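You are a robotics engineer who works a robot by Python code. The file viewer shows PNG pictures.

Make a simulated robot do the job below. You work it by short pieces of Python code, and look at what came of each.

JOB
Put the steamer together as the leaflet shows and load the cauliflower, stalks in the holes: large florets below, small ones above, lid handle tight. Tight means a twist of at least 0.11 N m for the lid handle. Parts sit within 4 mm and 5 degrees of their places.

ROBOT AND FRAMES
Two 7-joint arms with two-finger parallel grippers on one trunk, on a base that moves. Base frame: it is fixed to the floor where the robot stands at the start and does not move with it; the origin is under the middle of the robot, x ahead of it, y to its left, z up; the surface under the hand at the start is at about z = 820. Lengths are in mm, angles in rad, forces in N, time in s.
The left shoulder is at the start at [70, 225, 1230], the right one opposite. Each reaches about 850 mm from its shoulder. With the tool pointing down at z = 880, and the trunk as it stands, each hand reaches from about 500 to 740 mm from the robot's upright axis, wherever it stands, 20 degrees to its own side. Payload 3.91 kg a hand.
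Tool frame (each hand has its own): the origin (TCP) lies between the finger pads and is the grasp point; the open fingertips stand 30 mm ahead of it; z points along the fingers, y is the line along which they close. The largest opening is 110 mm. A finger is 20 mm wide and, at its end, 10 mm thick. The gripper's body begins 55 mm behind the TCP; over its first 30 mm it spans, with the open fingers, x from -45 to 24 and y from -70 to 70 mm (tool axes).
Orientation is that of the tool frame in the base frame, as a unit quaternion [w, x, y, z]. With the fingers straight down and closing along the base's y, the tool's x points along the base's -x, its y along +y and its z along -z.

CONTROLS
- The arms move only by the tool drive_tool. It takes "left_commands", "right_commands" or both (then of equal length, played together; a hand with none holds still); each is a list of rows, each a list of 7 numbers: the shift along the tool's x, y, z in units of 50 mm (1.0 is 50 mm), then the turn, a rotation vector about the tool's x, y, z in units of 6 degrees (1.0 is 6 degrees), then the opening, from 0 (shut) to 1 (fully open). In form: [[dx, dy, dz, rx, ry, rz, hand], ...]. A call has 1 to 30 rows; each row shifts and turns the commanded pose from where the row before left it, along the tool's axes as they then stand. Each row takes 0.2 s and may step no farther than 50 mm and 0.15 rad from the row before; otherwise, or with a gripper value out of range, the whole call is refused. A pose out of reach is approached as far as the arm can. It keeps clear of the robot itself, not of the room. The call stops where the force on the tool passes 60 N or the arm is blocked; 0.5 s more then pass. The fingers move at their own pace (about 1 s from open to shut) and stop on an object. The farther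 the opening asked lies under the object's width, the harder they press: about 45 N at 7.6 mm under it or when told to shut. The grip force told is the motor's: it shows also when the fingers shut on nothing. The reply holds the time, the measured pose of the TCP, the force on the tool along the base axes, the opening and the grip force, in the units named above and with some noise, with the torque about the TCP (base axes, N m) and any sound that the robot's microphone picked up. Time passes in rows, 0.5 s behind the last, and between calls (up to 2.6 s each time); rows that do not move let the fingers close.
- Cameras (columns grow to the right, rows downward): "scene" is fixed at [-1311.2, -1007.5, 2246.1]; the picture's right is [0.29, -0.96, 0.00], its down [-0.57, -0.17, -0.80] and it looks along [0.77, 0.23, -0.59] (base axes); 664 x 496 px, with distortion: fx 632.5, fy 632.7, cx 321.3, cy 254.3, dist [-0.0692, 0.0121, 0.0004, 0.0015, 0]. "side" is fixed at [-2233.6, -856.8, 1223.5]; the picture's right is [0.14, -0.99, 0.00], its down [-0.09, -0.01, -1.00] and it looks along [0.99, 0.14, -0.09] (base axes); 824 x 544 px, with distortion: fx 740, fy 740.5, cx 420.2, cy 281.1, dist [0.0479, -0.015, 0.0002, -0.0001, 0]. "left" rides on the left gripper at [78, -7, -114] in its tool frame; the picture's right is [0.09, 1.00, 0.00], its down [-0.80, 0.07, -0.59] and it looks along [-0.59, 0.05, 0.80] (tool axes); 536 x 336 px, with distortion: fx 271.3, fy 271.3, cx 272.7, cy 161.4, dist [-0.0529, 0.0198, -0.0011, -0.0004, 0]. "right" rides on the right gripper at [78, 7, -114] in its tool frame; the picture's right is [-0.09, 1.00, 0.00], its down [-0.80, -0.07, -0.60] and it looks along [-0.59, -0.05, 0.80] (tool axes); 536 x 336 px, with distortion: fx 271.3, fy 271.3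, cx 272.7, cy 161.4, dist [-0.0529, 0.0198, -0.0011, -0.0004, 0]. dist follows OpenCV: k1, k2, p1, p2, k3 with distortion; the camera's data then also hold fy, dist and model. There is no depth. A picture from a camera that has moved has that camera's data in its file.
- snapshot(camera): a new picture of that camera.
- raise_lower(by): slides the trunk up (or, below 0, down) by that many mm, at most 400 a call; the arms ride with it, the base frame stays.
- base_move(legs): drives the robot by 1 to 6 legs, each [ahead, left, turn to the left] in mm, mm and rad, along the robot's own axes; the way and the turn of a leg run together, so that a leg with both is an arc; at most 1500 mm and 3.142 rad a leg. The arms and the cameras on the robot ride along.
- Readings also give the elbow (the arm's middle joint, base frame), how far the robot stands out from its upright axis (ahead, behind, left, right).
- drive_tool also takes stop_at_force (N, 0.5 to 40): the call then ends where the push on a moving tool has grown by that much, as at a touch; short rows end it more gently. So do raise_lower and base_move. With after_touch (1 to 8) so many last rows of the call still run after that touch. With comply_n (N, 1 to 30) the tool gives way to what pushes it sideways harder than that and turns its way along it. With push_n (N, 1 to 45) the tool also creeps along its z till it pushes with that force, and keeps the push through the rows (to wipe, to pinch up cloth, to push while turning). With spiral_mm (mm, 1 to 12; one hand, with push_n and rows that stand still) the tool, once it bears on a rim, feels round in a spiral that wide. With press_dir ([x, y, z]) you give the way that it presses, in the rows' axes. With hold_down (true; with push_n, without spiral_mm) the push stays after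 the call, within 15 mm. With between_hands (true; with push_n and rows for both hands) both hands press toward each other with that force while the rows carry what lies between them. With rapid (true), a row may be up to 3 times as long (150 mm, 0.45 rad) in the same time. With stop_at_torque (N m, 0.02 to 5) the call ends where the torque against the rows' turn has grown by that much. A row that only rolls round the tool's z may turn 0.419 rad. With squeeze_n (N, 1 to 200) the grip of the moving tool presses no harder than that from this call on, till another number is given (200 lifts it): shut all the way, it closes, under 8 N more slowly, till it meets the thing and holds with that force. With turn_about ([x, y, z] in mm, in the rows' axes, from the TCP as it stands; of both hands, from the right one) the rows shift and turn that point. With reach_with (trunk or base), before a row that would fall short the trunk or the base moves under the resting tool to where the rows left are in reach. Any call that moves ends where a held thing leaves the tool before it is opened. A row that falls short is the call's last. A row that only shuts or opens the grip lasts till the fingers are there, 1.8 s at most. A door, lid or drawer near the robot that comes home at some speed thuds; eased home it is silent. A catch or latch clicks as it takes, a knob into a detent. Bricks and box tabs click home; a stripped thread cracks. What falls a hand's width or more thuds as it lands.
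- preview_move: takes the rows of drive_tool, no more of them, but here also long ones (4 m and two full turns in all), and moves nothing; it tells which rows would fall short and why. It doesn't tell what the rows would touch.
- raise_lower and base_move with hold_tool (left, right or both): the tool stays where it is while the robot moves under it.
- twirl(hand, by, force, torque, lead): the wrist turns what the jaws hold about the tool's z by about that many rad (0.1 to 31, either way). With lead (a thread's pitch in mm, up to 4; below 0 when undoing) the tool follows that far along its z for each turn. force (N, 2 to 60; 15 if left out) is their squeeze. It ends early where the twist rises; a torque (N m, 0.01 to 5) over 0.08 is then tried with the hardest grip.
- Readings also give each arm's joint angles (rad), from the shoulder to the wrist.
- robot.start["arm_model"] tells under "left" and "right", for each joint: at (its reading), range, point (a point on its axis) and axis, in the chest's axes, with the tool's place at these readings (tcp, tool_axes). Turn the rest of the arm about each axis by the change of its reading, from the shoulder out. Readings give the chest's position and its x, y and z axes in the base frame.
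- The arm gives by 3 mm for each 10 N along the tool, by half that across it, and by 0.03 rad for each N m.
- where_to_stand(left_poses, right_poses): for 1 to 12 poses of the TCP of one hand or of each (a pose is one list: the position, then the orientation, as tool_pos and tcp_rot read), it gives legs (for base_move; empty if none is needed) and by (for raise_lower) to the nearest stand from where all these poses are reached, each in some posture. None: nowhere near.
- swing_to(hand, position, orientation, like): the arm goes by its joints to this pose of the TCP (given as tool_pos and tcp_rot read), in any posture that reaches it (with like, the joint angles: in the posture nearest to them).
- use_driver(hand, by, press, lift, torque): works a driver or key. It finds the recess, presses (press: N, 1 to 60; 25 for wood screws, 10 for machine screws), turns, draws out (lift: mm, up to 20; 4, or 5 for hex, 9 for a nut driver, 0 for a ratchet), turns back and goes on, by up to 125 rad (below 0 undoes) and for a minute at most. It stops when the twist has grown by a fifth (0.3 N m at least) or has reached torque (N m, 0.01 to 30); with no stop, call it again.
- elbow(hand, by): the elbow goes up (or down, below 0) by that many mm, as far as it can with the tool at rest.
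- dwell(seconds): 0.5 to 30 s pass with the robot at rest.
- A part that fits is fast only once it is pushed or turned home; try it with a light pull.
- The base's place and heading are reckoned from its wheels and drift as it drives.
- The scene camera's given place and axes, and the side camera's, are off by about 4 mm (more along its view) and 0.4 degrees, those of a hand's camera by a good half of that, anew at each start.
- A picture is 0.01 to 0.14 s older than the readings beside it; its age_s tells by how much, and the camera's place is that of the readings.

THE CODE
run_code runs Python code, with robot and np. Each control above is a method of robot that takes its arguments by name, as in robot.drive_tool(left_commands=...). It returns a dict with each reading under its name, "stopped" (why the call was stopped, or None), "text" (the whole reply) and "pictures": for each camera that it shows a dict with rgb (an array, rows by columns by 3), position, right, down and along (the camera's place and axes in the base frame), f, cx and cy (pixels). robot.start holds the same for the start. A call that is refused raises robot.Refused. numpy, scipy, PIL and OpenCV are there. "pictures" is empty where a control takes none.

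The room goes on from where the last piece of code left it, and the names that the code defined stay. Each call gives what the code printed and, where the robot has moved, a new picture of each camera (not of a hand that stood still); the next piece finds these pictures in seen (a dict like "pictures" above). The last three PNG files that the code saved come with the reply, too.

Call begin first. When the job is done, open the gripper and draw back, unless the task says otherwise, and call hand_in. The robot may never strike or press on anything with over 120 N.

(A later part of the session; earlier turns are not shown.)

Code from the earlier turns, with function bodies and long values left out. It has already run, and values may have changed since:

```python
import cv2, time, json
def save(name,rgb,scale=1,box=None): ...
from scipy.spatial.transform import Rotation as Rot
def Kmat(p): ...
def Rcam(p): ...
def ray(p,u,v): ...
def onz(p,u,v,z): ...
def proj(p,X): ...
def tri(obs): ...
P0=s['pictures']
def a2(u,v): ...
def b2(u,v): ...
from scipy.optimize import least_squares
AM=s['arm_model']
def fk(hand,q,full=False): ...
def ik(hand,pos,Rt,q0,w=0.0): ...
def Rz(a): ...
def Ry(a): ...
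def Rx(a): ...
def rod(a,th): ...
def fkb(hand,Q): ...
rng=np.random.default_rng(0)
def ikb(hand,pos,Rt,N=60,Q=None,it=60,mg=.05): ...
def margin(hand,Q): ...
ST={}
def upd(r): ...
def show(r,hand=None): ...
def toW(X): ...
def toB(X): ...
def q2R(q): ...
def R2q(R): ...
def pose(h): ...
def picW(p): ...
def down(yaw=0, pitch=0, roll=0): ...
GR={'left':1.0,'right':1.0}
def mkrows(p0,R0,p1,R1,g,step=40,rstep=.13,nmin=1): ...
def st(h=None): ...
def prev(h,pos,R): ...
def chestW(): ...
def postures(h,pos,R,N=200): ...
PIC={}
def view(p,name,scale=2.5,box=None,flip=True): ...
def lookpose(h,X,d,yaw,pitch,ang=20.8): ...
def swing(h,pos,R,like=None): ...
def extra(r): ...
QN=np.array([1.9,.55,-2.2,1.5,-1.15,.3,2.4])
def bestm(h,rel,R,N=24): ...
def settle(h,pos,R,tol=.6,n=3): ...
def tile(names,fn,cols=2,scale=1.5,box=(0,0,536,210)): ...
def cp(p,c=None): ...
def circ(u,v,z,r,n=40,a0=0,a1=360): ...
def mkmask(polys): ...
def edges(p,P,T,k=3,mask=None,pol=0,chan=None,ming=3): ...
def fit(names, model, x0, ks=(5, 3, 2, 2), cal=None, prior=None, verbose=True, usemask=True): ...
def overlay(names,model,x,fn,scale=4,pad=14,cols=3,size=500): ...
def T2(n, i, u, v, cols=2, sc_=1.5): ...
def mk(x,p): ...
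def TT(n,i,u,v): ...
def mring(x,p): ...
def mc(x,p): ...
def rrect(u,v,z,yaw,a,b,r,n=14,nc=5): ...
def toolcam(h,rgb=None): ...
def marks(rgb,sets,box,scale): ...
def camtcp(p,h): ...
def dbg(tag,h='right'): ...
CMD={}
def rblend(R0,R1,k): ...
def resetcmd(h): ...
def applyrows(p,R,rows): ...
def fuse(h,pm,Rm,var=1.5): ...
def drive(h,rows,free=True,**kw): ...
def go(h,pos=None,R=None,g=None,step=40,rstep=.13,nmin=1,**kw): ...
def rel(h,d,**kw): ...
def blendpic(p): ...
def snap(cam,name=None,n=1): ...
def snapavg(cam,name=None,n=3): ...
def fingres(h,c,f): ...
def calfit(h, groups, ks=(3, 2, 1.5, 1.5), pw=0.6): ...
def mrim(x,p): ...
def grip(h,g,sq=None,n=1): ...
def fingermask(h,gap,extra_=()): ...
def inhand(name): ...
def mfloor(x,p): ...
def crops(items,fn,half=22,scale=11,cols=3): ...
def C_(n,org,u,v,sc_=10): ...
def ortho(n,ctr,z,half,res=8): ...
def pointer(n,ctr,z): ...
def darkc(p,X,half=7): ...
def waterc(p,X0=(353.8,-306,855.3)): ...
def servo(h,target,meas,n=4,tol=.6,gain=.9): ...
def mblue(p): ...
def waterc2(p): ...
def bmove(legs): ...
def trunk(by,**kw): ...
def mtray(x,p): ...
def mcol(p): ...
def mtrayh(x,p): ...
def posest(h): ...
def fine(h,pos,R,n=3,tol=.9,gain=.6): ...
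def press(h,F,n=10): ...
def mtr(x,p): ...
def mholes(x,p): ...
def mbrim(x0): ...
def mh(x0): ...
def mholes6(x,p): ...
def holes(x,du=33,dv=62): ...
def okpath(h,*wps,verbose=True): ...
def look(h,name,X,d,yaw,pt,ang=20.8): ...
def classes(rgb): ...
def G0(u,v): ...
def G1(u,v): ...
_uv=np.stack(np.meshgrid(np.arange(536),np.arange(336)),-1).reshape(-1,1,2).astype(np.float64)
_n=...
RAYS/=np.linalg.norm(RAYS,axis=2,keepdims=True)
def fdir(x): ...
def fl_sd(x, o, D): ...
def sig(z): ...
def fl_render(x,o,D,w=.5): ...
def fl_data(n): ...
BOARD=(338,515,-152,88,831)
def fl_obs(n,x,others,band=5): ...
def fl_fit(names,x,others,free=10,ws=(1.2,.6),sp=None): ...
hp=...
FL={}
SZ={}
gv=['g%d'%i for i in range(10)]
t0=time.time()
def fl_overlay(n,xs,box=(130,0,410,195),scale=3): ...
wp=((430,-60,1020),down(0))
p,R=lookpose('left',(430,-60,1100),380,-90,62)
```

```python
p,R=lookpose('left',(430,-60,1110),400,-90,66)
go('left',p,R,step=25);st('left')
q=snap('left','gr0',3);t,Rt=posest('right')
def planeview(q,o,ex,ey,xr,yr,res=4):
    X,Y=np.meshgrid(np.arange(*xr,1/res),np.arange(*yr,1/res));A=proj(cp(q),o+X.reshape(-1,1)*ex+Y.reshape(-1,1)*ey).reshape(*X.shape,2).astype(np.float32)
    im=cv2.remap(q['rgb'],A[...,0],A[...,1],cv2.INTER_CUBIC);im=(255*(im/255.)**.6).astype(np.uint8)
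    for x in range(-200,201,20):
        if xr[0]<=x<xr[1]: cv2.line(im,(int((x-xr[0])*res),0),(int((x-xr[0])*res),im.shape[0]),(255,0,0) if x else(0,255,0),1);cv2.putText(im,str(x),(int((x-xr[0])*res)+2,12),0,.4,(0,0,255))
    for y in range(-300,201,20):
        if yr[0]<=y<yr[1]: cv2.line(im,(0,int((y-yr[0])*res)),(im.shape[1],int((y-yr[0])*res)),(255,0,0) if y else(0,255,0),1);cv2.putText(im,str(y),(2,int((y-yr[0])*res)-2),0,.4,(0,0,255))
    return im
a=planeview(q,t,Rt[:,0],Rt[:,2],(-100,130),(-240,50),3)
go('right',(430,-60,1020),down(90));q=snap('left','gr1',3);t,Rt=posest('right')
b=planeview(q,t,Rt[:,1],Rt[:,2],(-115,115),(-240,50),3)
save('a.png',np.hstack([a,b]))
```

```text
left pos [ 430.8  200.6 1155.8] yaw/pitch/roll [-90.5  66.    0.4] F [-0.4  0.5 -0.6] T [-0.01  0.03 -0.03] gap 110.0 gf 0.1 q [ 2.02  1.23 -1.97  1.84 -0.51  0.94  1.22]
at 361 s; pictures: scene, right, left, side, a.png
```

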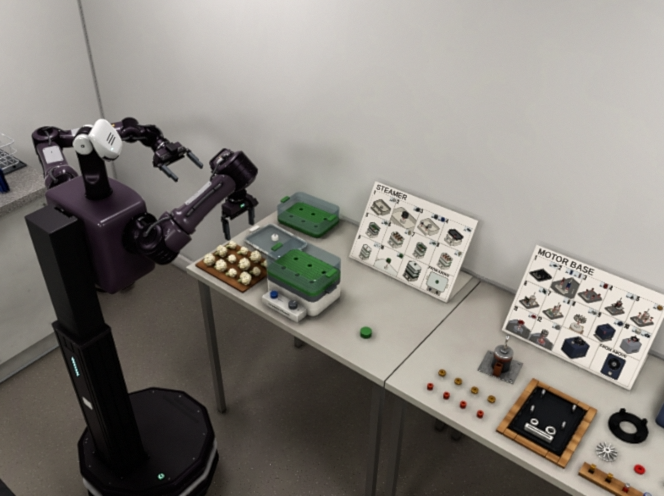

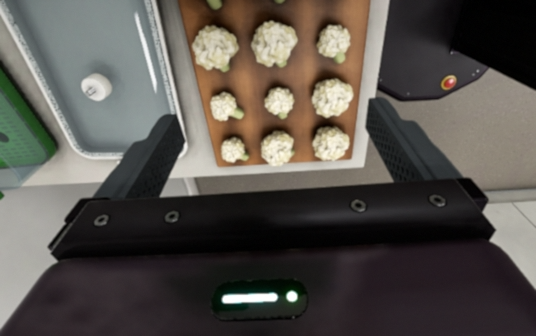

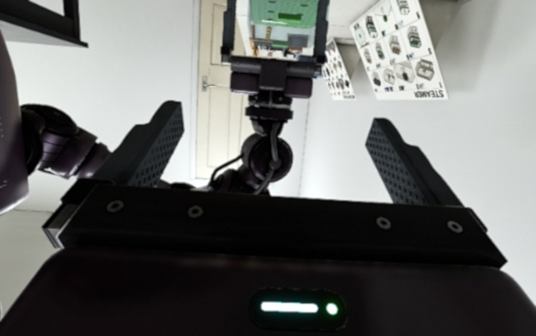

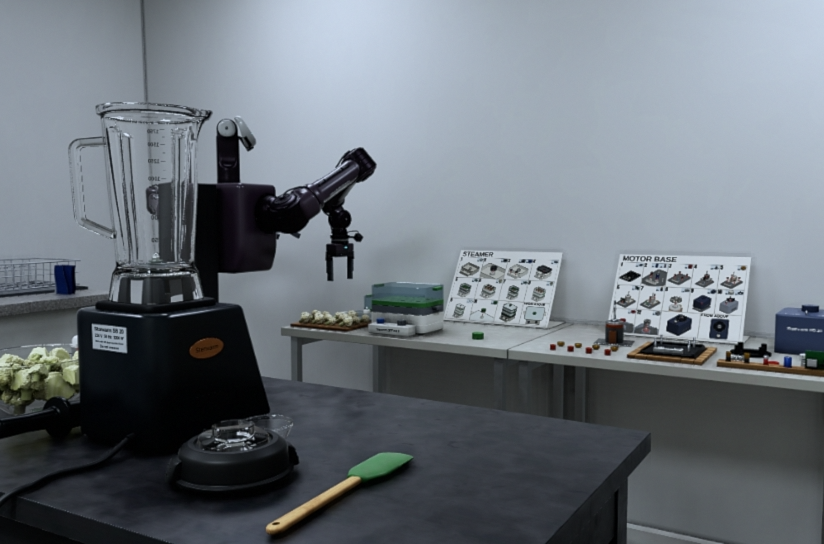

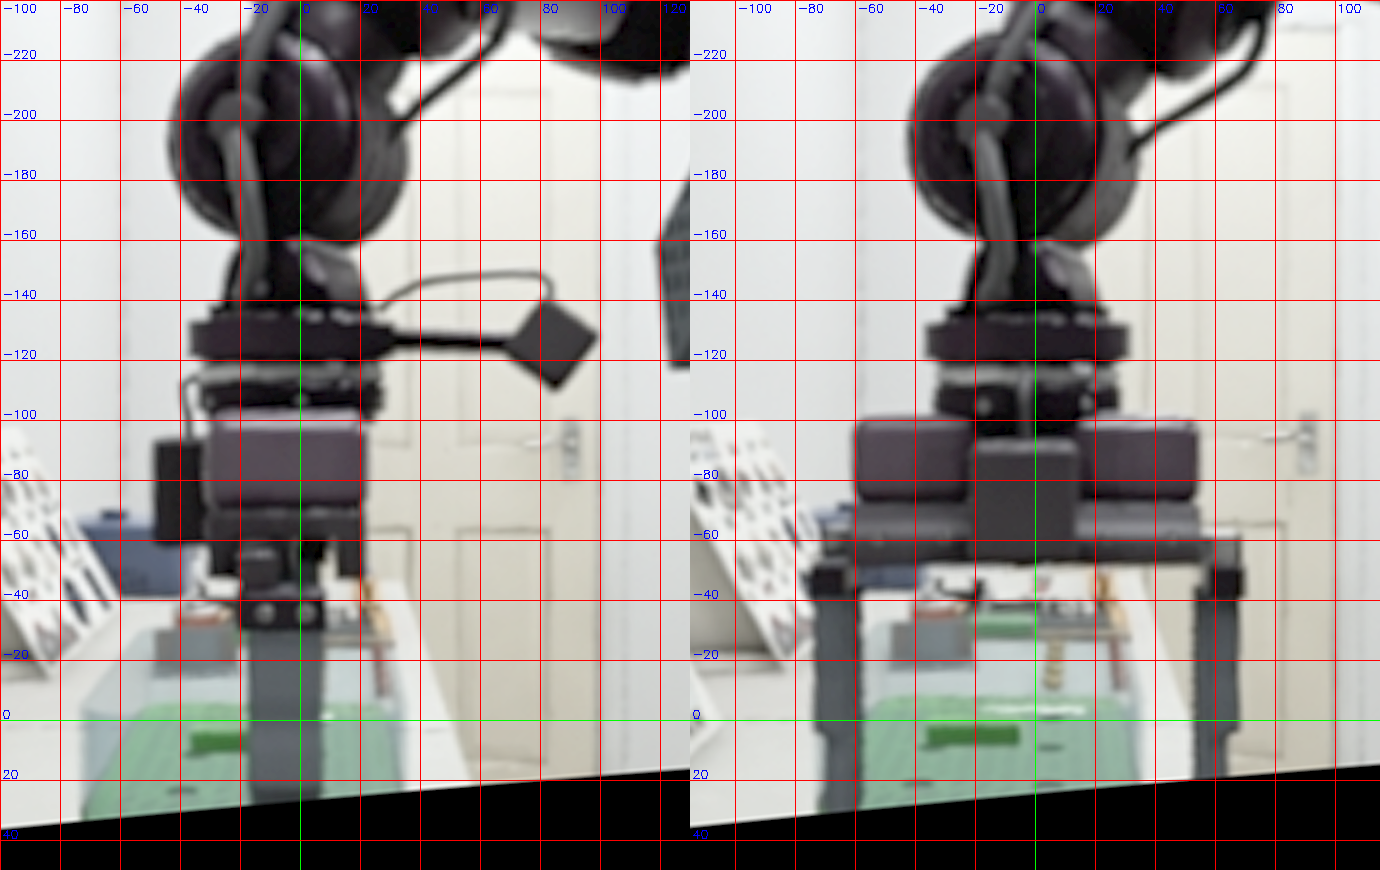

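```python
def boxpts(x,y,z,st_=6):
    g=[np.linspace(a,b,max(2,int(np.ceil(abs(b-a)/st_))+1)) for a,b in(x,y,z)];P=np.stack(np.meshgrid(*g,indexing='ij'),-1).reshape(-1,3)
    on=np.zeros(len(P),bool)
    for i,(a,b) in enumerate((x,y,z)): on|=np.isclose(P[:,i],a)|np.isclose(P[:,i],b)
    return P[on]
def _sph(c,r,n=120):
    i=np.arange(n)+.5;z=1-2*i/n;a=i*2.39996;return np.array(c)+r*np.c_[np.sqrt(1-z*z)*np.cos(a),np.sqrt(1-z*z)*np.sin(a),z]
BODY=np.concatenate([boxpts((-26,26),(-59,59),(-102,-54),10),boxpts((-46,-24),(-19,19),(-94,-56),10),boxpts((68,103),(-22,22),(-145,-109),12),boxpts((34,70),(-10,10),(-131,-122),12),
    *[circ(0,0,z,35,20)[0] for z in(-110,-122,-135)],_sph((0,0,-192),46),_sph((0,0,-160),32,40)])
def gpts(gap):
    F=[]
    for s_ in(-1,1):
        h=gap/2
        for b in(boxpts((-10.3,10.3),(h,h+10),(5,30),4),boxpts((-10.3,10.3),(h,h+15),(-30,5),5),boxpts((-12,12),(h,h+16),(-55,-30),8)): F.append(b*[1,s_,1])
    return np.concatenate(F)
def sdbox(P,c,h,r=0,yaw=0):
    q=np.abs((P-c)@Rz(np.radians(yaw)))-h;q[:,:2]+=r
    d2=np.hypot(np.maximum(q[:,0],0),np.maximum(q[:,1],0))+np.minimum(np.maximum(q[:,0],q[:,1]),0)-r
    return np.hypot(np.maximum(d2,0),np.maximum(q[:,2],0))+np.minimum(np.maximum(d2,q[:,2]),0)
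def sdfl(P,x):
    d=fdir(x);r=P-x[:3];s_=r@d;rad=np.sqrt(np.clip((r*r).sum(1)-s_**2,0,None));k=np.hypot(rad/(x[5]+1),s_/(x[6]+1))+1e-9
    h=(k-1)*k/np.hypot(rad/(x[5]+1)**2,s_/(x[6]+1)**2).clip(1e-9)
    return np.minimum(h,np.hypot(rad,s_-np.clip(s_,0,x[7]-4))-6.5)
STK=dict(c=np.array([456.8,-325.3]),yaw=-.7,rim=981.5,floor=930.5)
ONB=set(FL);INB={}
def sdstack(P):
    c,y,rim,fl=STK['c'],STK['yaw'],STK['rim'],STK['floor']
    d=np.maximum(sdbox(P,[*c,(rim+700)/2],[80,110,(rim-700)/2],25,y),-sdbox(P,[*c,fl+500],[76,106,500],21,y))
    d=np.minimum(d,sdbox(P,[*c,(rim+700)/2-3],[22,128,(rim-700)/2-3],0,y)+np.where(np.abs(((P-[*c,0])@Rz(np.radians(y)))[:,1])<108,1e3,0))
    return np.minimum(d,sdbox(P,[c[0]-104,c[1]+2,846],[25,72,27],0,y))
def clearance(pos,R,gap,skip=(),parts=False):
    out=[]
    for Q in(gpts(gap),BODY):
        P=Q@R.T+pos;d={'stack':sdstack(P).min(),'board':min(sdbox(P,[427,-32,800],[93,125,32]).min(),(P[:,2]-820).min()),'lid':sdbox(P,[632,-35,820],[81,128,38]).min()}
        for k in ONB:
            if k not in skip and np.linalg.norm(FL[k][:2]-pos[:2])<220: d[k]=sdfl(P,FL[k]).min()
        for k,x in INB.items():
            if k not in skip and np.linalg.norm(x[:2]-pos[:2])<220: d['in'+k]=sdfl(P,x).min()
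        k=min(d,key=d.get);out.append((round(float(d[k]),1),k))
    return out
def ikm(h,pos,R,N=16):
    c,A=chestW();Q0=QN+rng.normal(0,.3,(N,7));Q0[:,6]=np.linspace(-2.8,2.8,N);lo,hi=np.array(AM[h]['range']).T
    Q,P=ikb(h,A.T@(pos-c),A.T@R,Q=np.clip(Q0,lo+.05,hi-.05),it=25,mg=.02);k=(Q[:,0]>.9)&(Q[:,2]<-1.2)
    if not k.any(): return 0.,None
    m=margin(h,Q[k]);return round(float(m.max()),2),Q[k][m.argmax()]
def graspR(d,z):
    x=d-z*(d@z);x/=np.linalg.norm(x);return np.stack([x,np.cross(z,x),z],1)
def pickcands(k,zh=22,extra_gap=7,top=6):
    x=FL[k];d=fdir(x);out=[]
    for al in range(10,56,5):
        for da in range(-50,51,10):
            a=np.radians(x[3]+da);t=np.radians(al);z=np.array([np.sin(t)*np.cos(a),np.sin(t)*np.sin(a),-np.cos(t)]);be=np.degrees(np.arccos(d@z))
            if be<8 or be>50 or (d-z*(d@z))[2]<0.3*np.sin(np.radians(be)): continue
            R=graspR(d,z);pos=x[:3]-zh*z;cl=[clearance(pos-s_*z,R,2*x[5]+extra_gap,skip=(k,)) for s_ in(0,15)]
            f=min(c[0] for c in cl);b=min(c[1] for c in cl);out.append((be+4*max(0,3-f[0])+2*max(0,12-b[0]),round(be),al,da,f,b,pos,R))
    out.sort(key=lambda o:o[0]);return out[:top]
t0=time.time()
for k in['C0','C1','B0','B2','A2','C3']:
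    print(k)
    for o in pickcands(k,top=3): print('  ',o[1:6],ikm('right',o[6],o[7]))
print(time.time()-t0)
```

```text
C0
   (10, 50, 0, (5.1, 'B0'), (13.2, 'C1')) (0.69, array([ 1.345,  0.749, -1.88 ,  1.726, -0.489,  0.372, -2.277]))
   (15, 45, 0, (5.2, 'B0'), (17.0, 'C1')) (0.72, array([ 1.328,  0.732, -1.803,  1.741, -0.618,  0.287, -2.277]))
   (20, 40, 0, (5.4, 'B0'), (20.7, 'C1')) (0.76, array([ 1.359,  0.699, -1.796,  1.754, -0.695,  0.221, -2.241]))
C1
   (12, 45, 0, (2.8, 'B1'), (11.0, 'stack')) (0.54, array([ 1.509,  0.77 , -2.027,  1.677, -0.591,  0.541, -2.427]))
   (17, 40, 0, (3.5, 'B1'), (15.9, 'B2')) (0.54, array([ 1.542,  0.748, -2.025,  1.708, -0.65 ,  0.463, -2.402]))
   (22, 35, 0, (4.2, 'B1'), (20.9, 'B2')) (0.57, array([ 1.464,  0.747, -1.87 ,  1.719, -0.824,  0.348, -2.432]))
B0
   (13, 45, 0, (4.3, 'A0'), (13.5, 'A1')) (0.22, array([ 1.599,  0.114, -2.35 ,  0.983, -0.51 ,  1.172, -2.636]))
   (18, 40, 0, (6.5, 'A0'), (20.2, 'A1')) (0.26, array([ 1.625,  0.119, -2.302,  1.035, -0.641,  1.062, -2.706]))
   (23, 35, 0, (8.4, 'A0'), (27.0, 'A1')) (0.25, array([ 1.642,  0.126, -2.248,  1.082, -0.752,  0.945, -2.752]))
B2
   (29, 30, -20, (0.5, 'board'), (16.0, 'stack')) (0.29, array([ 1.764,  0.755, -2.271,  1.716, -0.53 ,  0.335, -2.686]))
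   (27, 30, -10, (-0.9, 'A2'), (13.6, 'stack')) (0.39, array([ 1.686,  0.738, -2.153,  1.625, -0.671,  0.426, -2.609]))
   (33, 25, -20, (0.6, 'A2'), (26.2, 'stack')) (0.37, array([ 1.743,  0.727, -2.197,  1.712, -0.661,  0.278, -2.602]))
A2
   (24, 30, 0, (-0.7, 'B2'), (16.2, 'stack')) (0.56, array([ 1.564,  0.618, -1.98 ,  1.322, -0.834,  0.516, -2.438]))
   (28, 30, -20, (-0.0, 'B2'), (15.4, 'stack')) (0.39, array([ 1.679,  0.697, -2.16 ,  1.543, -0.568,  0.328, -2.609]))
   (25, 30, 10, (-1.1, 'B2'), (21.5, 'stack')) (0.49, array([ 1.537,  0.538, -1.941,  1.185, -0.971,  0.598, -2.346]))
C3
   (33, 20, 10, (4.4, 'B3'), (5.0, 'stack')) (0.3, array([ 1.795,  0.697, -2.231,  1.681, -0.977,  0.461, -2.704]))
   (33, 20, 0, (8.0, 'B3'), (1.3, 'stack')) (0.24, array([ 1.858,  0.721, -2.321,  1.74 , -0.854,  0.45 , -2.751]))
   (28, 25, 0, (6.8, 'B3'), (-2.1, 'stack')) (0.21, array([ 1.857,  0.719, -2.359,  1.692, -0.799,  0.558, -2.776]))
3.0307493209838867
at 361 s; pictures: none, as the robot has not moved
```

```python
HN=['FR','FM','FL','BR','BM','BL']
def holepos(): return dict(zip(HN,holes([*STK['c'],STK['floor'],STK['yaw']])))
def alignR(dh,yaw):
    # tool orientation that makes the in-hand direction dh point straight down
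    R0=down(yaw);v=R0@dh;ax=np.cross(v,[0,0,-1.]);n=np.linalg.norm(ax)
    return Rot.from_rotvec(ax/max(n,1e-9)*np.arctan2(n,-v[2])).as_matrix()@R0
def placecands(hn,Hh,dh,a,c,yaws=range(-20,305,10),ik_=True,gapx=8):
    hp_=holepos()[hn];out=[]
    for yw in yaws:
        R=alignR(dh,yw);pos=hp_+[0,0,c+1]-R@Hh;cl=[clearance(pos+[0,0,s_],R,2*a+gapx) for s_ in(0,12)]
        f=min(c_[0] for c_ in cl);b=min(c_[1] for c_ in cl)
        if f[0]>0 and b[0]>4:
            m=min(ikm('right',pos+[0,0,s_],R)[0] for s_ in(0,70)) if ik_ else 1
            out.append((yw,f,b,m,pos,R))
    return out
t0=time.time()
for be in(12,25):
    INB={};dh=np.array([np.sin(np.radians(be)),0,np.cos(np.radians(be))])
    for hn in['BM','FM','BR','BL','FR','FL']:
        print(be,hn,[(o[0],o[1][0],o[3]) for o in placecands(hn,np.array([0,0,22.]),dh,22,17,range(-15,305,15))])
        INB[hn]=np.array([*(holepos()[hn]+[0,0,17]),0,90,22,17,32,5.7,.08])
INB={};print(time.time()-t0)
```

```text
12 BM [(-15, 8.0, 0.19), (0, 8.0, 0.23), (15, 8.0, 0.24), (30, 8.0, 0.27), (45, 8.0, 0.23), (60, 4.0, 0.2), (75, 1.7, 0.2), (90, 1.8, 0.16), (135, 1.6, 0.07), (150, 6.5, 0.03), (165, 8.0, 0.02), (180, 8.0, 0.0), (195, 8.0, 0.02), (210, 5.9, 0.03), (225, 1.2, 0.04), (270, 1.9, 0.12), (285, 1.8, 0.14), (300, 4.4, 0.0)]
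12 FM [(-15, 8.0, 0.12), (0, 8.0, 0.18), (15, 8.0, 0.17), (30, 5.9, 0.15), (45, 1.2, 0.12), (90, 1.9, 0.16), (105, 1.8, 0.1), (120, 4.4, 0.11), (135, 8.0, 0.09), (150, 8.0, 0.07), (165, 8.0, 0.05), (180, 8.0, 0.04), (195, 8.0, 0.05), (210, 8.0, 0.04), (225, 8.0, 0.06), (240, 4.0, 0.07), (255, 1.7, 0.05), (270, 1.8, 0.07)]
12 BR [(-15, 1.6, 0.19), (0, 2.8, 0.14), (30, 0.2, 0.2), (45, 2.6, 0.21), (60, 4.0, 0.19), (75, 1.7, 0.04), (90, 1.8, 0.11), (135, 1.6, 0.0), (150, 0.1, 0.0), (165, 0.1, 0.0), (180, 2.9, 0.0), (195, 1.5, 0.0), (210, 4.3, 0.0), (225, 1.2, 0.02), (270, 1.9, 0.07), (285, 1.8, 0.04), (300, 4.4, 0.02)]
12 BL [(-15, 0.1, 0.25), (0, 2.9, 0.28), (15, 1.5, 0.29), (30, 4.3, 0.27), (45, 8.0, 0.24), (60, 4.0, 0.29), (75, 1.7, 0.27), (90, 1.8, 0.25), (135, 1.6, 0.09), (150, 3.8, 0.1), (165, 1.6, 0.06), (180, 2.8, 0.04), (210, 0.2, 0.07), (225, 1.2, 0.07), (270, 1.9, 0.15), (285, 1.8, 0.11), (300, 4.4, 0.12)]
12 FR [(-15, 1.6, 0.11), (0, 2.8, 0.14), (30, 0.2, 0.11), (45, 1.2, 0.12), (90, 1.9, 0.1), (105, 1.8, 0.08), (120, 4.4, 0.05), (135, 2.2, 0.03), (150, 0.1, 0.0), (165, 0.1, 0.0), (180, 2.9, 0.0), (195, 1.5, 0.0), (210, 4.3, 0.0), (225, 8.0, 0.02), (240, 4.0, 0.04), (255, 1.7, 0.05), (270, 1.8, 0.06)]
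12 FL [(-15, 0.1, 0.17), (0, 2.9, 0.23), (15, 1.5, 0.25), (30, 4.3, 0.22), (45, 1.2, 0.25), (90, 1.9, 0.22), (105, 1.8, 0.2), (120, 4.4, 0.15), (135, 8.0, 0.15), (150, 3.8, 0.09), (165, 1.6, 0.09), (180, 2.8, 0.1), (210, 0.2, 0.06), (225, 2.6, 0.1), (240, 4.0, 0.07), (255, 1.7, 0.11), (270, 1.8, 0.13)]
25 BM [(-15, 6.4, 0.31), (0, 6.4, 0.36), (15, 6.4, 0.35), (30, 6.4, 0.39), (45, 6.4, 0.37), (60, 5.4, 0.34), (75, 2.7, 0.27), (90, 1.7, 0.21), (150, 0.7, 0.0), (165, 5.2, 0.0), (180, 6.4, 0.0), (195, 5.2, 0.0), (210, 0.6, 0.0), (270, 2.0, 0.04), (285, 2.9, 0.12), (300, 5.6, 0.12)]
25 FM [(-15, 5.2, 0.2), (0, 6.4, 0.24), (15, 5.2, 0.25), (30, 0.6, 0.27), (90, 2.0, 0.12), (105, 2.9, 0.07), (120, 4.5, 0.05), (135, 6.4, 0.0), (150, 6.4, 0.0), (165, 6.4, 0.0), (180, 6.4, 0.0), (195, 6.4, 0.0), (210, 6.4, 0.0), (225, 6.4, 0.0), (240, 4.2, 0.0), (255, 2.7, 0.03), (270, 1.7, 0.05)]
25 BR [(-15, 1.4, 0.26), (0, 2.7, 0.31), (60, 0.7, 0.28), (75, 2.7, 0.22), (90, 1.3, 0.06), (180, 2.5, 0.0), (195, 1.1, 0.0), (210, 0.6, 0.0), (270, 2.0, 0.05), (285, 2.9, 0.07), (300, 5.6, 0.0)]
25 BL [(0, 3.0, 0.31), (15, 1.1, 0.33), (30, 1.7, 0.39), (45, 6.4, 0.41), (60, 5.4, 0.4), (75, 2.7, 0.34), (90, 1.7, 0.29), (150, 0.7, 0.0), (165, 1.4, 0.0), (180, 2.1, 0.0), (270, 1.8, 0.07), (285, 2.9, 0.12), (300, 0.7, 0.14)]
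25 FR [(-15, 1.4, 0.18), (0, 2.1, 0.2), (90, 1.8, 0.07), (105, 2.9, 0.02), (120, 0.7, 0.0), (180, 3.0, 0.0), (195, 1.1, 0.0), (210, 1.7, 0.0), (225, 6.4, 0.0), (240, 4.2, 0.0), (255, 2.7, 0.0), (270, 1.7, 0.03)]
25 FL [(0, 2.5, 0.24), (15, 1.1, 0.31), (30, 0.6, 0.33), (90, 2.0, 0.27), (105, 2.9, 0.19), (120, 4.5, 0.13), (135, 6.4, 0.07), (150, 1.3, 0.0), (165, 1.4, 0.0), (180, 2.7, 0.0), (240, 0.7, 0.03), (255, 2.7, 0.04), (270, 1.3, 0.07)]
11.470765829086304
at 361 s; pictures: none, as the robot has not moved
```

```python
trunk(50)
O=np.array([450,-20,1065.])
p,R=lookpose('left',O,255,-88,78,15);print(p)
if okpath('left',(p,R)): go('left',p,R,step=20)
st('left')
go('right',O+[0,0,30],down(0),g=0.);st('right')
q=snap('left','ob0',3);print(proj(cp(q),posest('right')[0]+[0,0,-30]))
```

```text
[ -59.8   49.  1279.2]
[ 445.57   106.847 1104.248]
left pos [ 443.1  104.6 1108.2] yaw/pitch/roll [-87.6  77.9  -0.3] F [0.5 0.2 0.3] T [ 0.01  0.02 -0.01] gap 110.0 gf 0.1 q [ 1.6   1.03 -1.97  1.81  0.02  0.71  1.28]
right pos [ 449.7  -20.2 1096.6] yaw/pitch/roll [ 0.   0.2 -0.2] F [0.7 0.1 0.2] T [ 0.02 -0.03 -0.02] gap 0.3 gf 34.7 q [ 2.07  0.27 -2.02  1.54 -1.28  0.48  2.78]
[[275.944  52.261]]
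at 368 s; pictures: scene, right, left, side
```

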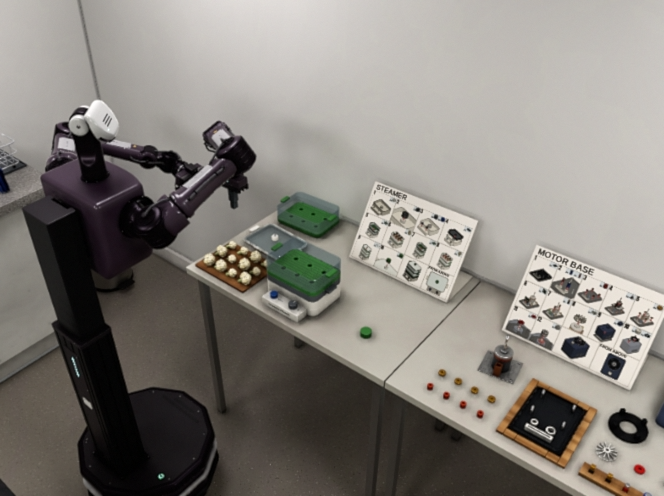

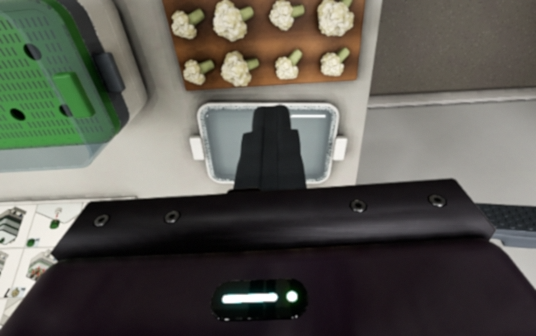

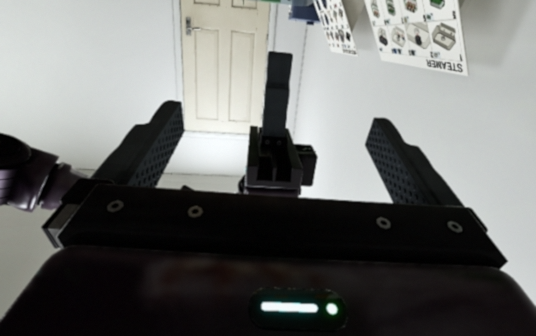

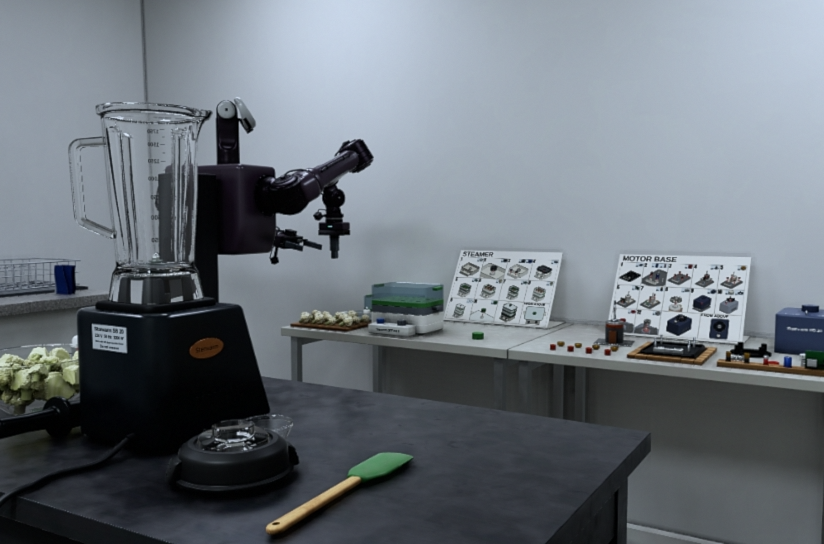

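```python
rel('left',(0,95,5),step=20);st('left')
O=np.array([465,-20,1095.])
def seg(a,b,n):
    a,b=np.array(a,float),np.array(b,float);return a+np.linspace(0,1,n)[:,None]*(b-a),np.tile((b-a)/np.linalg.norm(b-a),(n,1))
def fingersil(gap,camT):
    # silhouette edges (tool frame) of the thin finger ends, as seen from the camera at camT (tool frame)
    out=[]
    for s_ in(-1,1):
        cs=np.array([(sx*9.8,s_*(gap/2+t)) for sx in(-1,1) for t in(.6,9.6)]);v=cs-camT[:2];m=v.mean(0);ang=np.arctan2(m[0]*v[:,1]-m[1]*v[:,0],v@m)
        for i,pol in((ang.argmin(),1),(ang.argmax(),-1)): out.append((*seg([*cs[i],8],[*cs[i],24],6),s_,pol))
    return out
obsL=[]
for i,(d,yw,pt,g) in enumerate([((0,0,0),0,0,0.),((15,0,-10),10,20,0.),((0,0,0),90,0,.4),((-10,0,10),90,15,.4)]):
    R=down(yw,pt);go('right',O+d-R@[0,0,22],R,g=g);upd(robot.dwell(seconds=.5));tr=posest('right');q=snap('left','ob%d'%i,3);q['rtool']=tr;q['rgap']=ST['right_finger_gap'];obsL.append('ob%d'%i)
ims=[]
for n in obsL:
    q=PIC[n];t,R=q['rtool'];X=np.array([(sx*9.8,sy*(q['rgap']/2+w),30) for sx in(-1,1) for sy in(-1,1) for w in(0,10)])@R.T+t
    ims.append(marks(q['rgb'],[(proj(cp(q),X),(255,0,0))],(245,35,335,115),8))
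save('a.png',np.vstack([np.hstack(ims[:2]),np.hstack(ims[2:])]))
```

```text
left pos [ 444.   202.2 1111. ] yaw/pitch/roll [-87.6  78.   -0.2] F [ 0.1 -0.5  0.3] T [ 0.01 -0.02 -0.02] gap 110.0 gf 0.0 q [ 1.63  1.21 -1.98  1.74 -0.07  0.94  1.19]
at 377 s; pictures: scene, right, left, side, a.png
```

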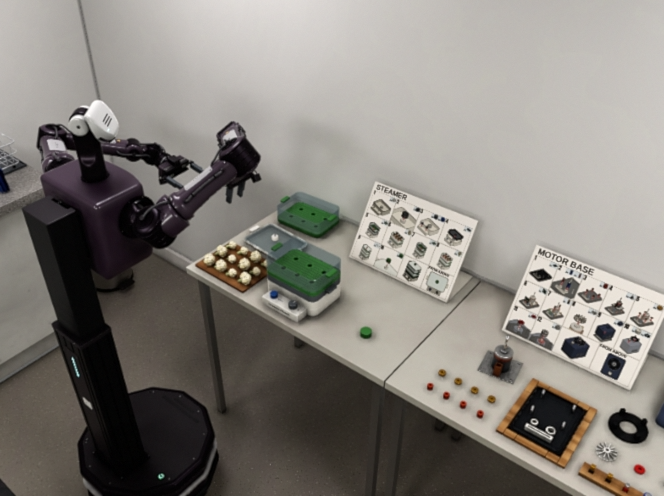

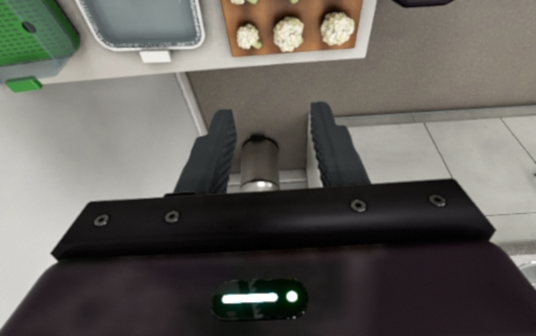

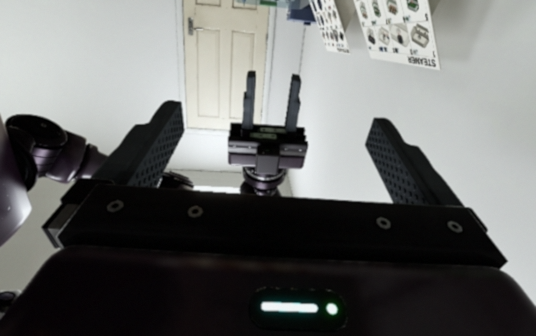

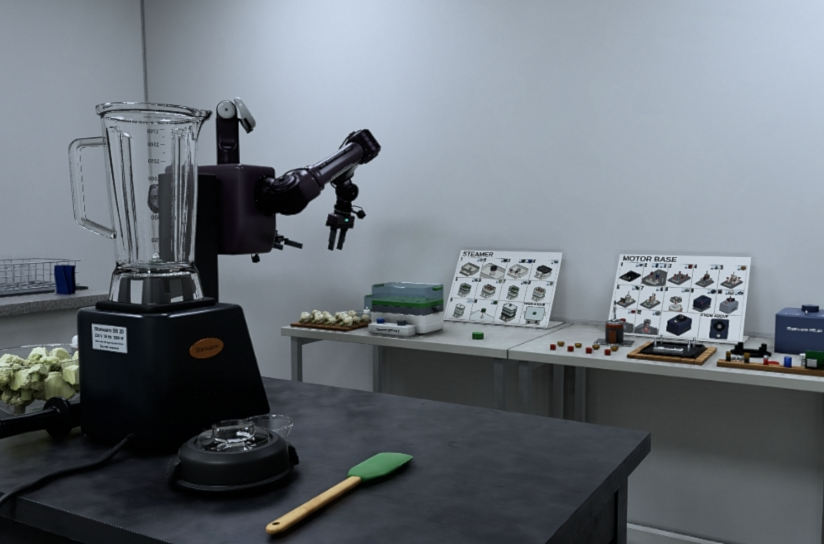

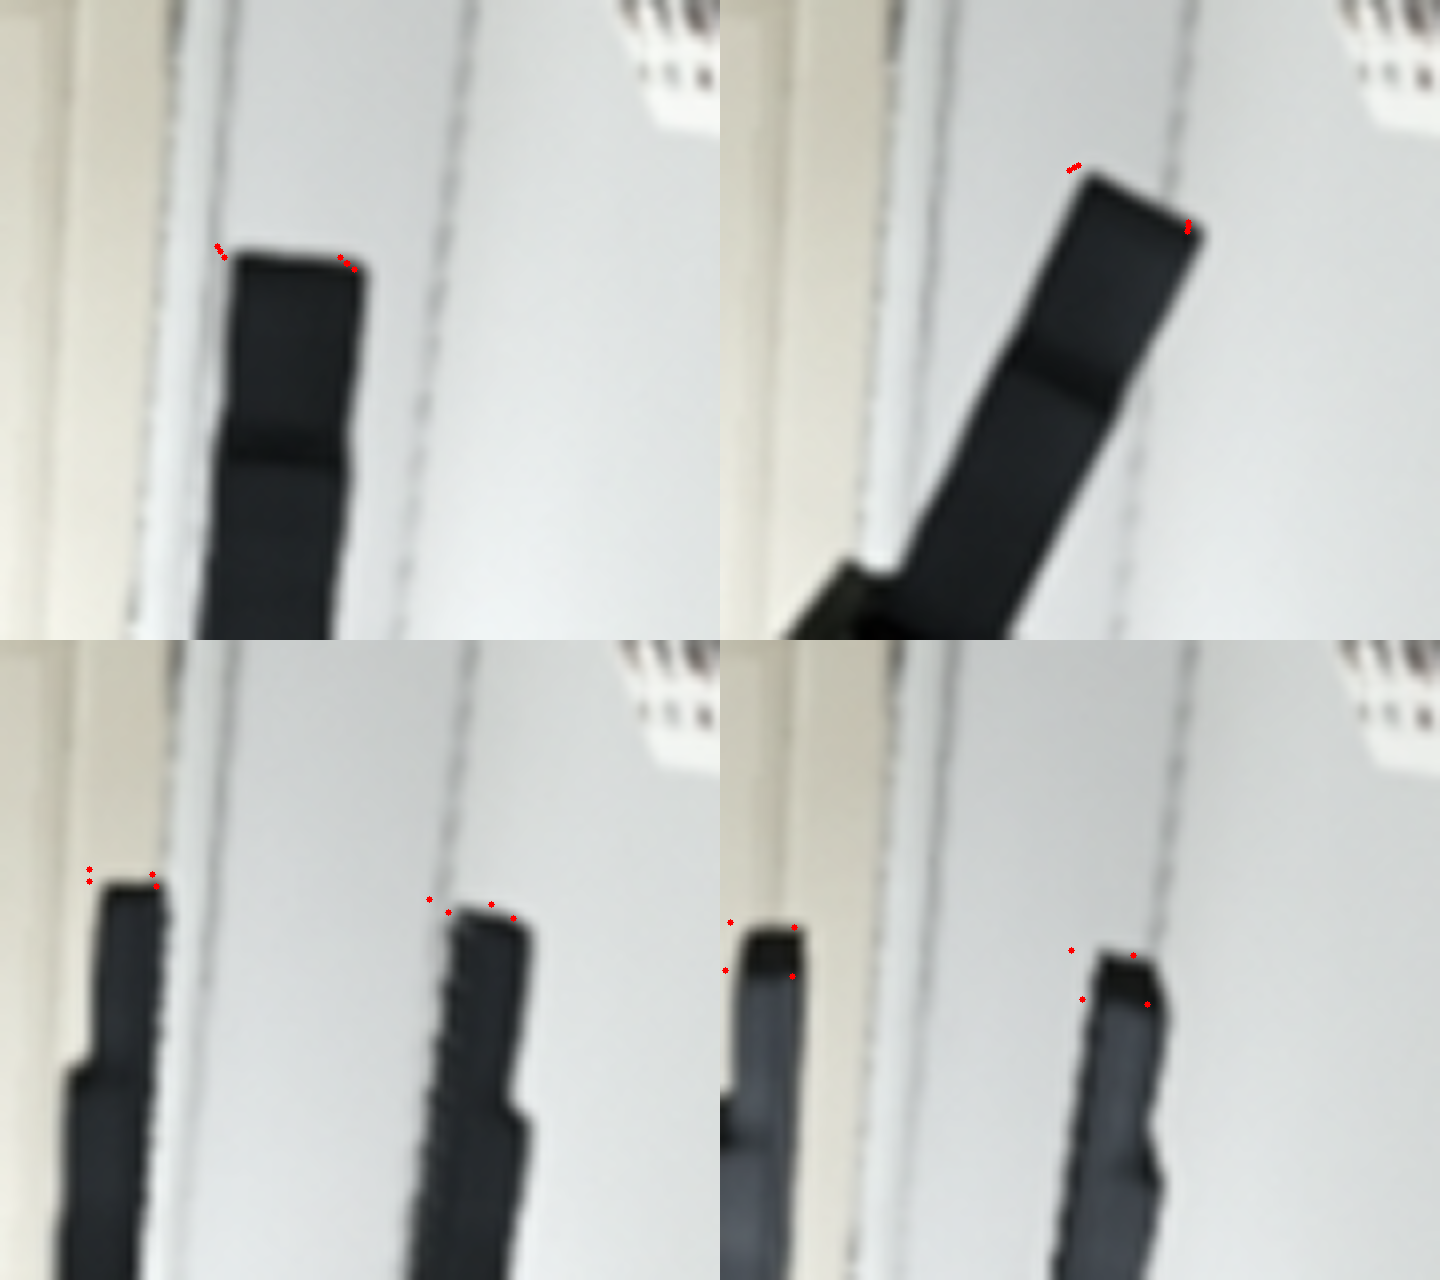

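```python
def path(h,wps,g=None,step=35,rstep=.12,check=True,**kw):
    if g is not None: GR[h]=g
    p0,R0=CMD[h][:2];rows=[];chk=[]
    for p,R in wps:
        p=np.array(p,float);rows+=mkrows(p0,R0,p,R,GR[h],step,rstep);p0,R0=p,R
    if check and not okpath(h,*wps): raise RuntimeError('path not in reach')
    return drive(h,rows,**kw)
def yawof(R):
    y=R[:,1];return (np.degrees(np.arctan2(y[1],y[0]))-90+40)%360-40
def turnwps(pos,y1,h='right'):
    y0=yawof(CMD[h][1]);n=max(1,int(np.ceil(abs(y1-y0)/100)));p0=CMD[h][0]
    return [(p0+(np.array(pos)-p0)*(i+1)/n,down(y0+(y1-y0)*(i+1)/n)) for i in range(n)]
def mkgrasp(k,al,da,zh=22):
    x=FL[k];a=np.radians(x[3]+da);t=np.radians(al);z=np.array([np.sin(t)*np.cos(a),np.sin(t)*np.sin(a),-np.cos(t)]);R=graspR(fdir(x),z)
    return x[:3]-zh*z,R
VIEWS={k:list(gv) for k in FL}
def hover(k,al,da,gx=8,hz=45,zh=22,refit=True):
    pos,R=mkgrasp(k,al,da,zh);gap=2*FL[k][5]+gx;print('clear',clearance(pos,R,gap,skip=(k,)),'beta',np.degrees(np.arccos(fdir(FL[k])@R[:,2])).round(1))
    hi=np.array([pos[0],min(pos[1],-10),1020]);hi[1]=max(hi[1],-60)
    path('right',turnwps(hi,min(yawof(R),285))+[(pos+[0,0,95],R),(pos+[0,0,hz],R)],g=gap/110)
    n='hv_%s_%d'%(k,len(PIC));snap('right',n,3);VIEWS[k].append(n)
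    if refit:
        old=FL[k].copy();FL[k],e=fl_fit(VIEWS[k]+[n],FL[k],[FL[j] for j in ONB if j!=k],ws=(.6,));print(k,FL[k].round(1),'change',(FL[k]-old)[:5].round(1))
    st('right');save('a.png',fl_overlay(n,[FL[j] for j in ONB],scale=4));return n
hover('C0',45,0)
```

```text
clear [(4.7, 'B0'), (17.0, 'C1')] beta 14.6
C0 [368.   50.8 853.5  96.7  31.3  21.9  17.2  29.9   6.    0.1] change [-0.2  0.4  0.4 -0.1  0.9]
right pos [368.5  36.2 913.1] yaw/pitch/roll [-83.1 -45.3   0.1] F [ 0.4 -0.2  0. ] T [0.04 0.04 0.  ] gap 51.0 gf 0.0 q [ 1.59  0.64 -2.2   1.77 -0.29  0.34 -2.1 ]
at 385 s; pictures: scene, right, side, a.png
```

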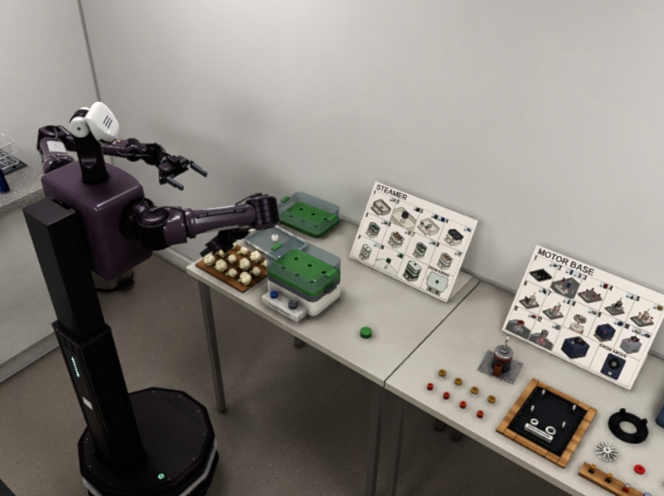

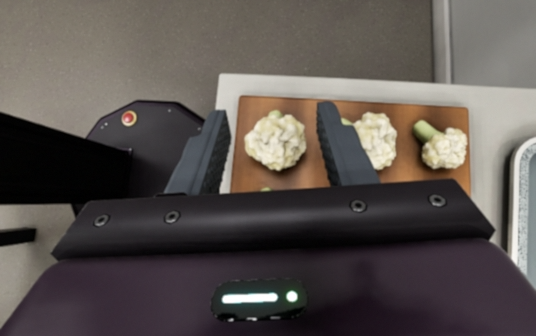

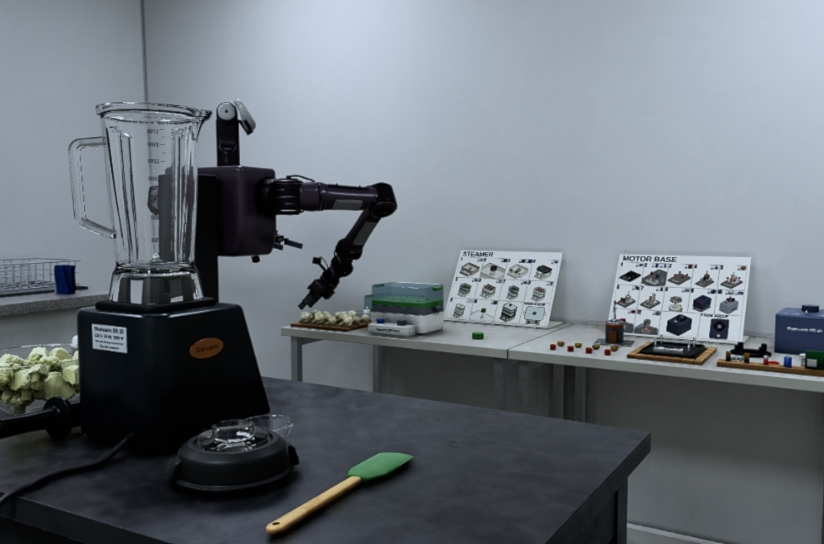

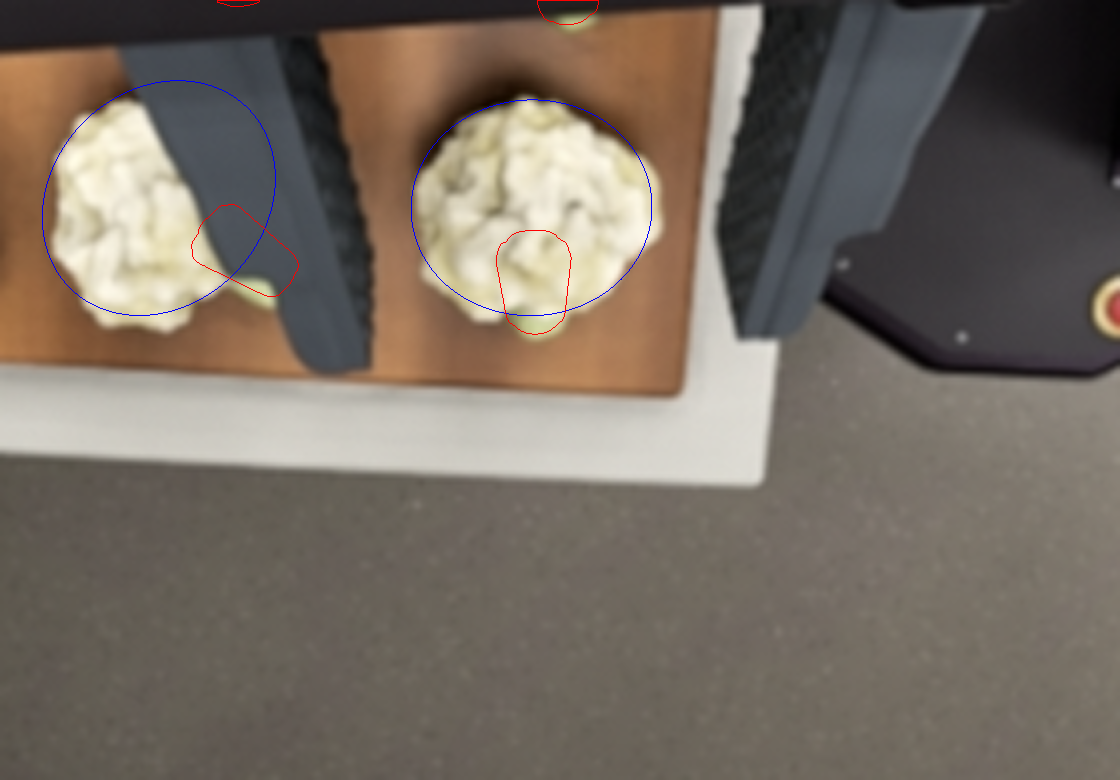

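```python
HELD={}
def take(k,al,da,zh=22,sq=8):
    pos,R=mkgrasp(k,al,da,zh)
    r=go('right',pos+[0,0,15],R,step=10,stop_at_force=3)
    if r['stopped']: st('right');raise RuntimeError('touched')
    t,_=posest('right');e=pos+[0,0,15]-t;print('err',e.round(1))
    r=go('right',CMD['right'][0]+e*.6-[0,0,15],R,step=4,stop_at_force=3);st('right')
    if r['stopped']: raise RuntimeError('touched')
    t,Rt=posest('right');snap('right','pre',2)
    grip('right',0,sq);upd(robot.dwell(seconds=.8));st('right');snap('right','post',2)
    x=FL[k];HELD.update(k=k,H=Rt.T@(x[:3]-t)*[1,0,1],d=Rt.T@fdir(x),shape=x[5:].copy(),R0=R);print('in hand (expected)',HELD['H'].round(1),HELD['d'].round(3))
    rel('right',(0,0,25),step=6);rel('right',(0,0,65),step=20);snap('right','up',2);ONB.discard(k);st('right')
    tile(['pre','post','up'],'a.png',cols=3,scale=3.5,box=(195,55,350,195))
take('C0',45,0)
```

```text
err [-1.7 -0.4  0.9]
right pos [371.3  35.6 868.1] yaw/pitch/roll [-83.1 -45.3   0.1] F [-0.6  0.9  0.8] T [ 0.01 -0.01  0.01] gap 51.0 gf 0.1 q [ 1.44  0.6  -2.16  1.65 -0.28  0.34 -2.18]
right pos [369.6  35.  868.7] yaw/pitch/roll [-83.1 -45.3   0.1] F [0.7 0.1 1.6] T [ 0.   -0.01  0.03] gap 42.1 gf 8.7 q [ 1.44  0.6  -2.16  1.65 -0.29  0.34 -2.18]
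in hand (expected) [ 1.3 -0.  21.3] [ 0.234 -0.001  0.972]
right pos [371.   36.4 957.4] yaw/pitch/roll [-83.2 -45.   -0. ] F [-0.2 -0.1  0. ] T [-0.03 -0.03  0.  ] gap 42.1 gf 8.3 q [ 1.63  0.7  -2.09  1.84 -0.42  0.35 -2.08]
at 395 s; pictures: scene, right, side, a.png
```

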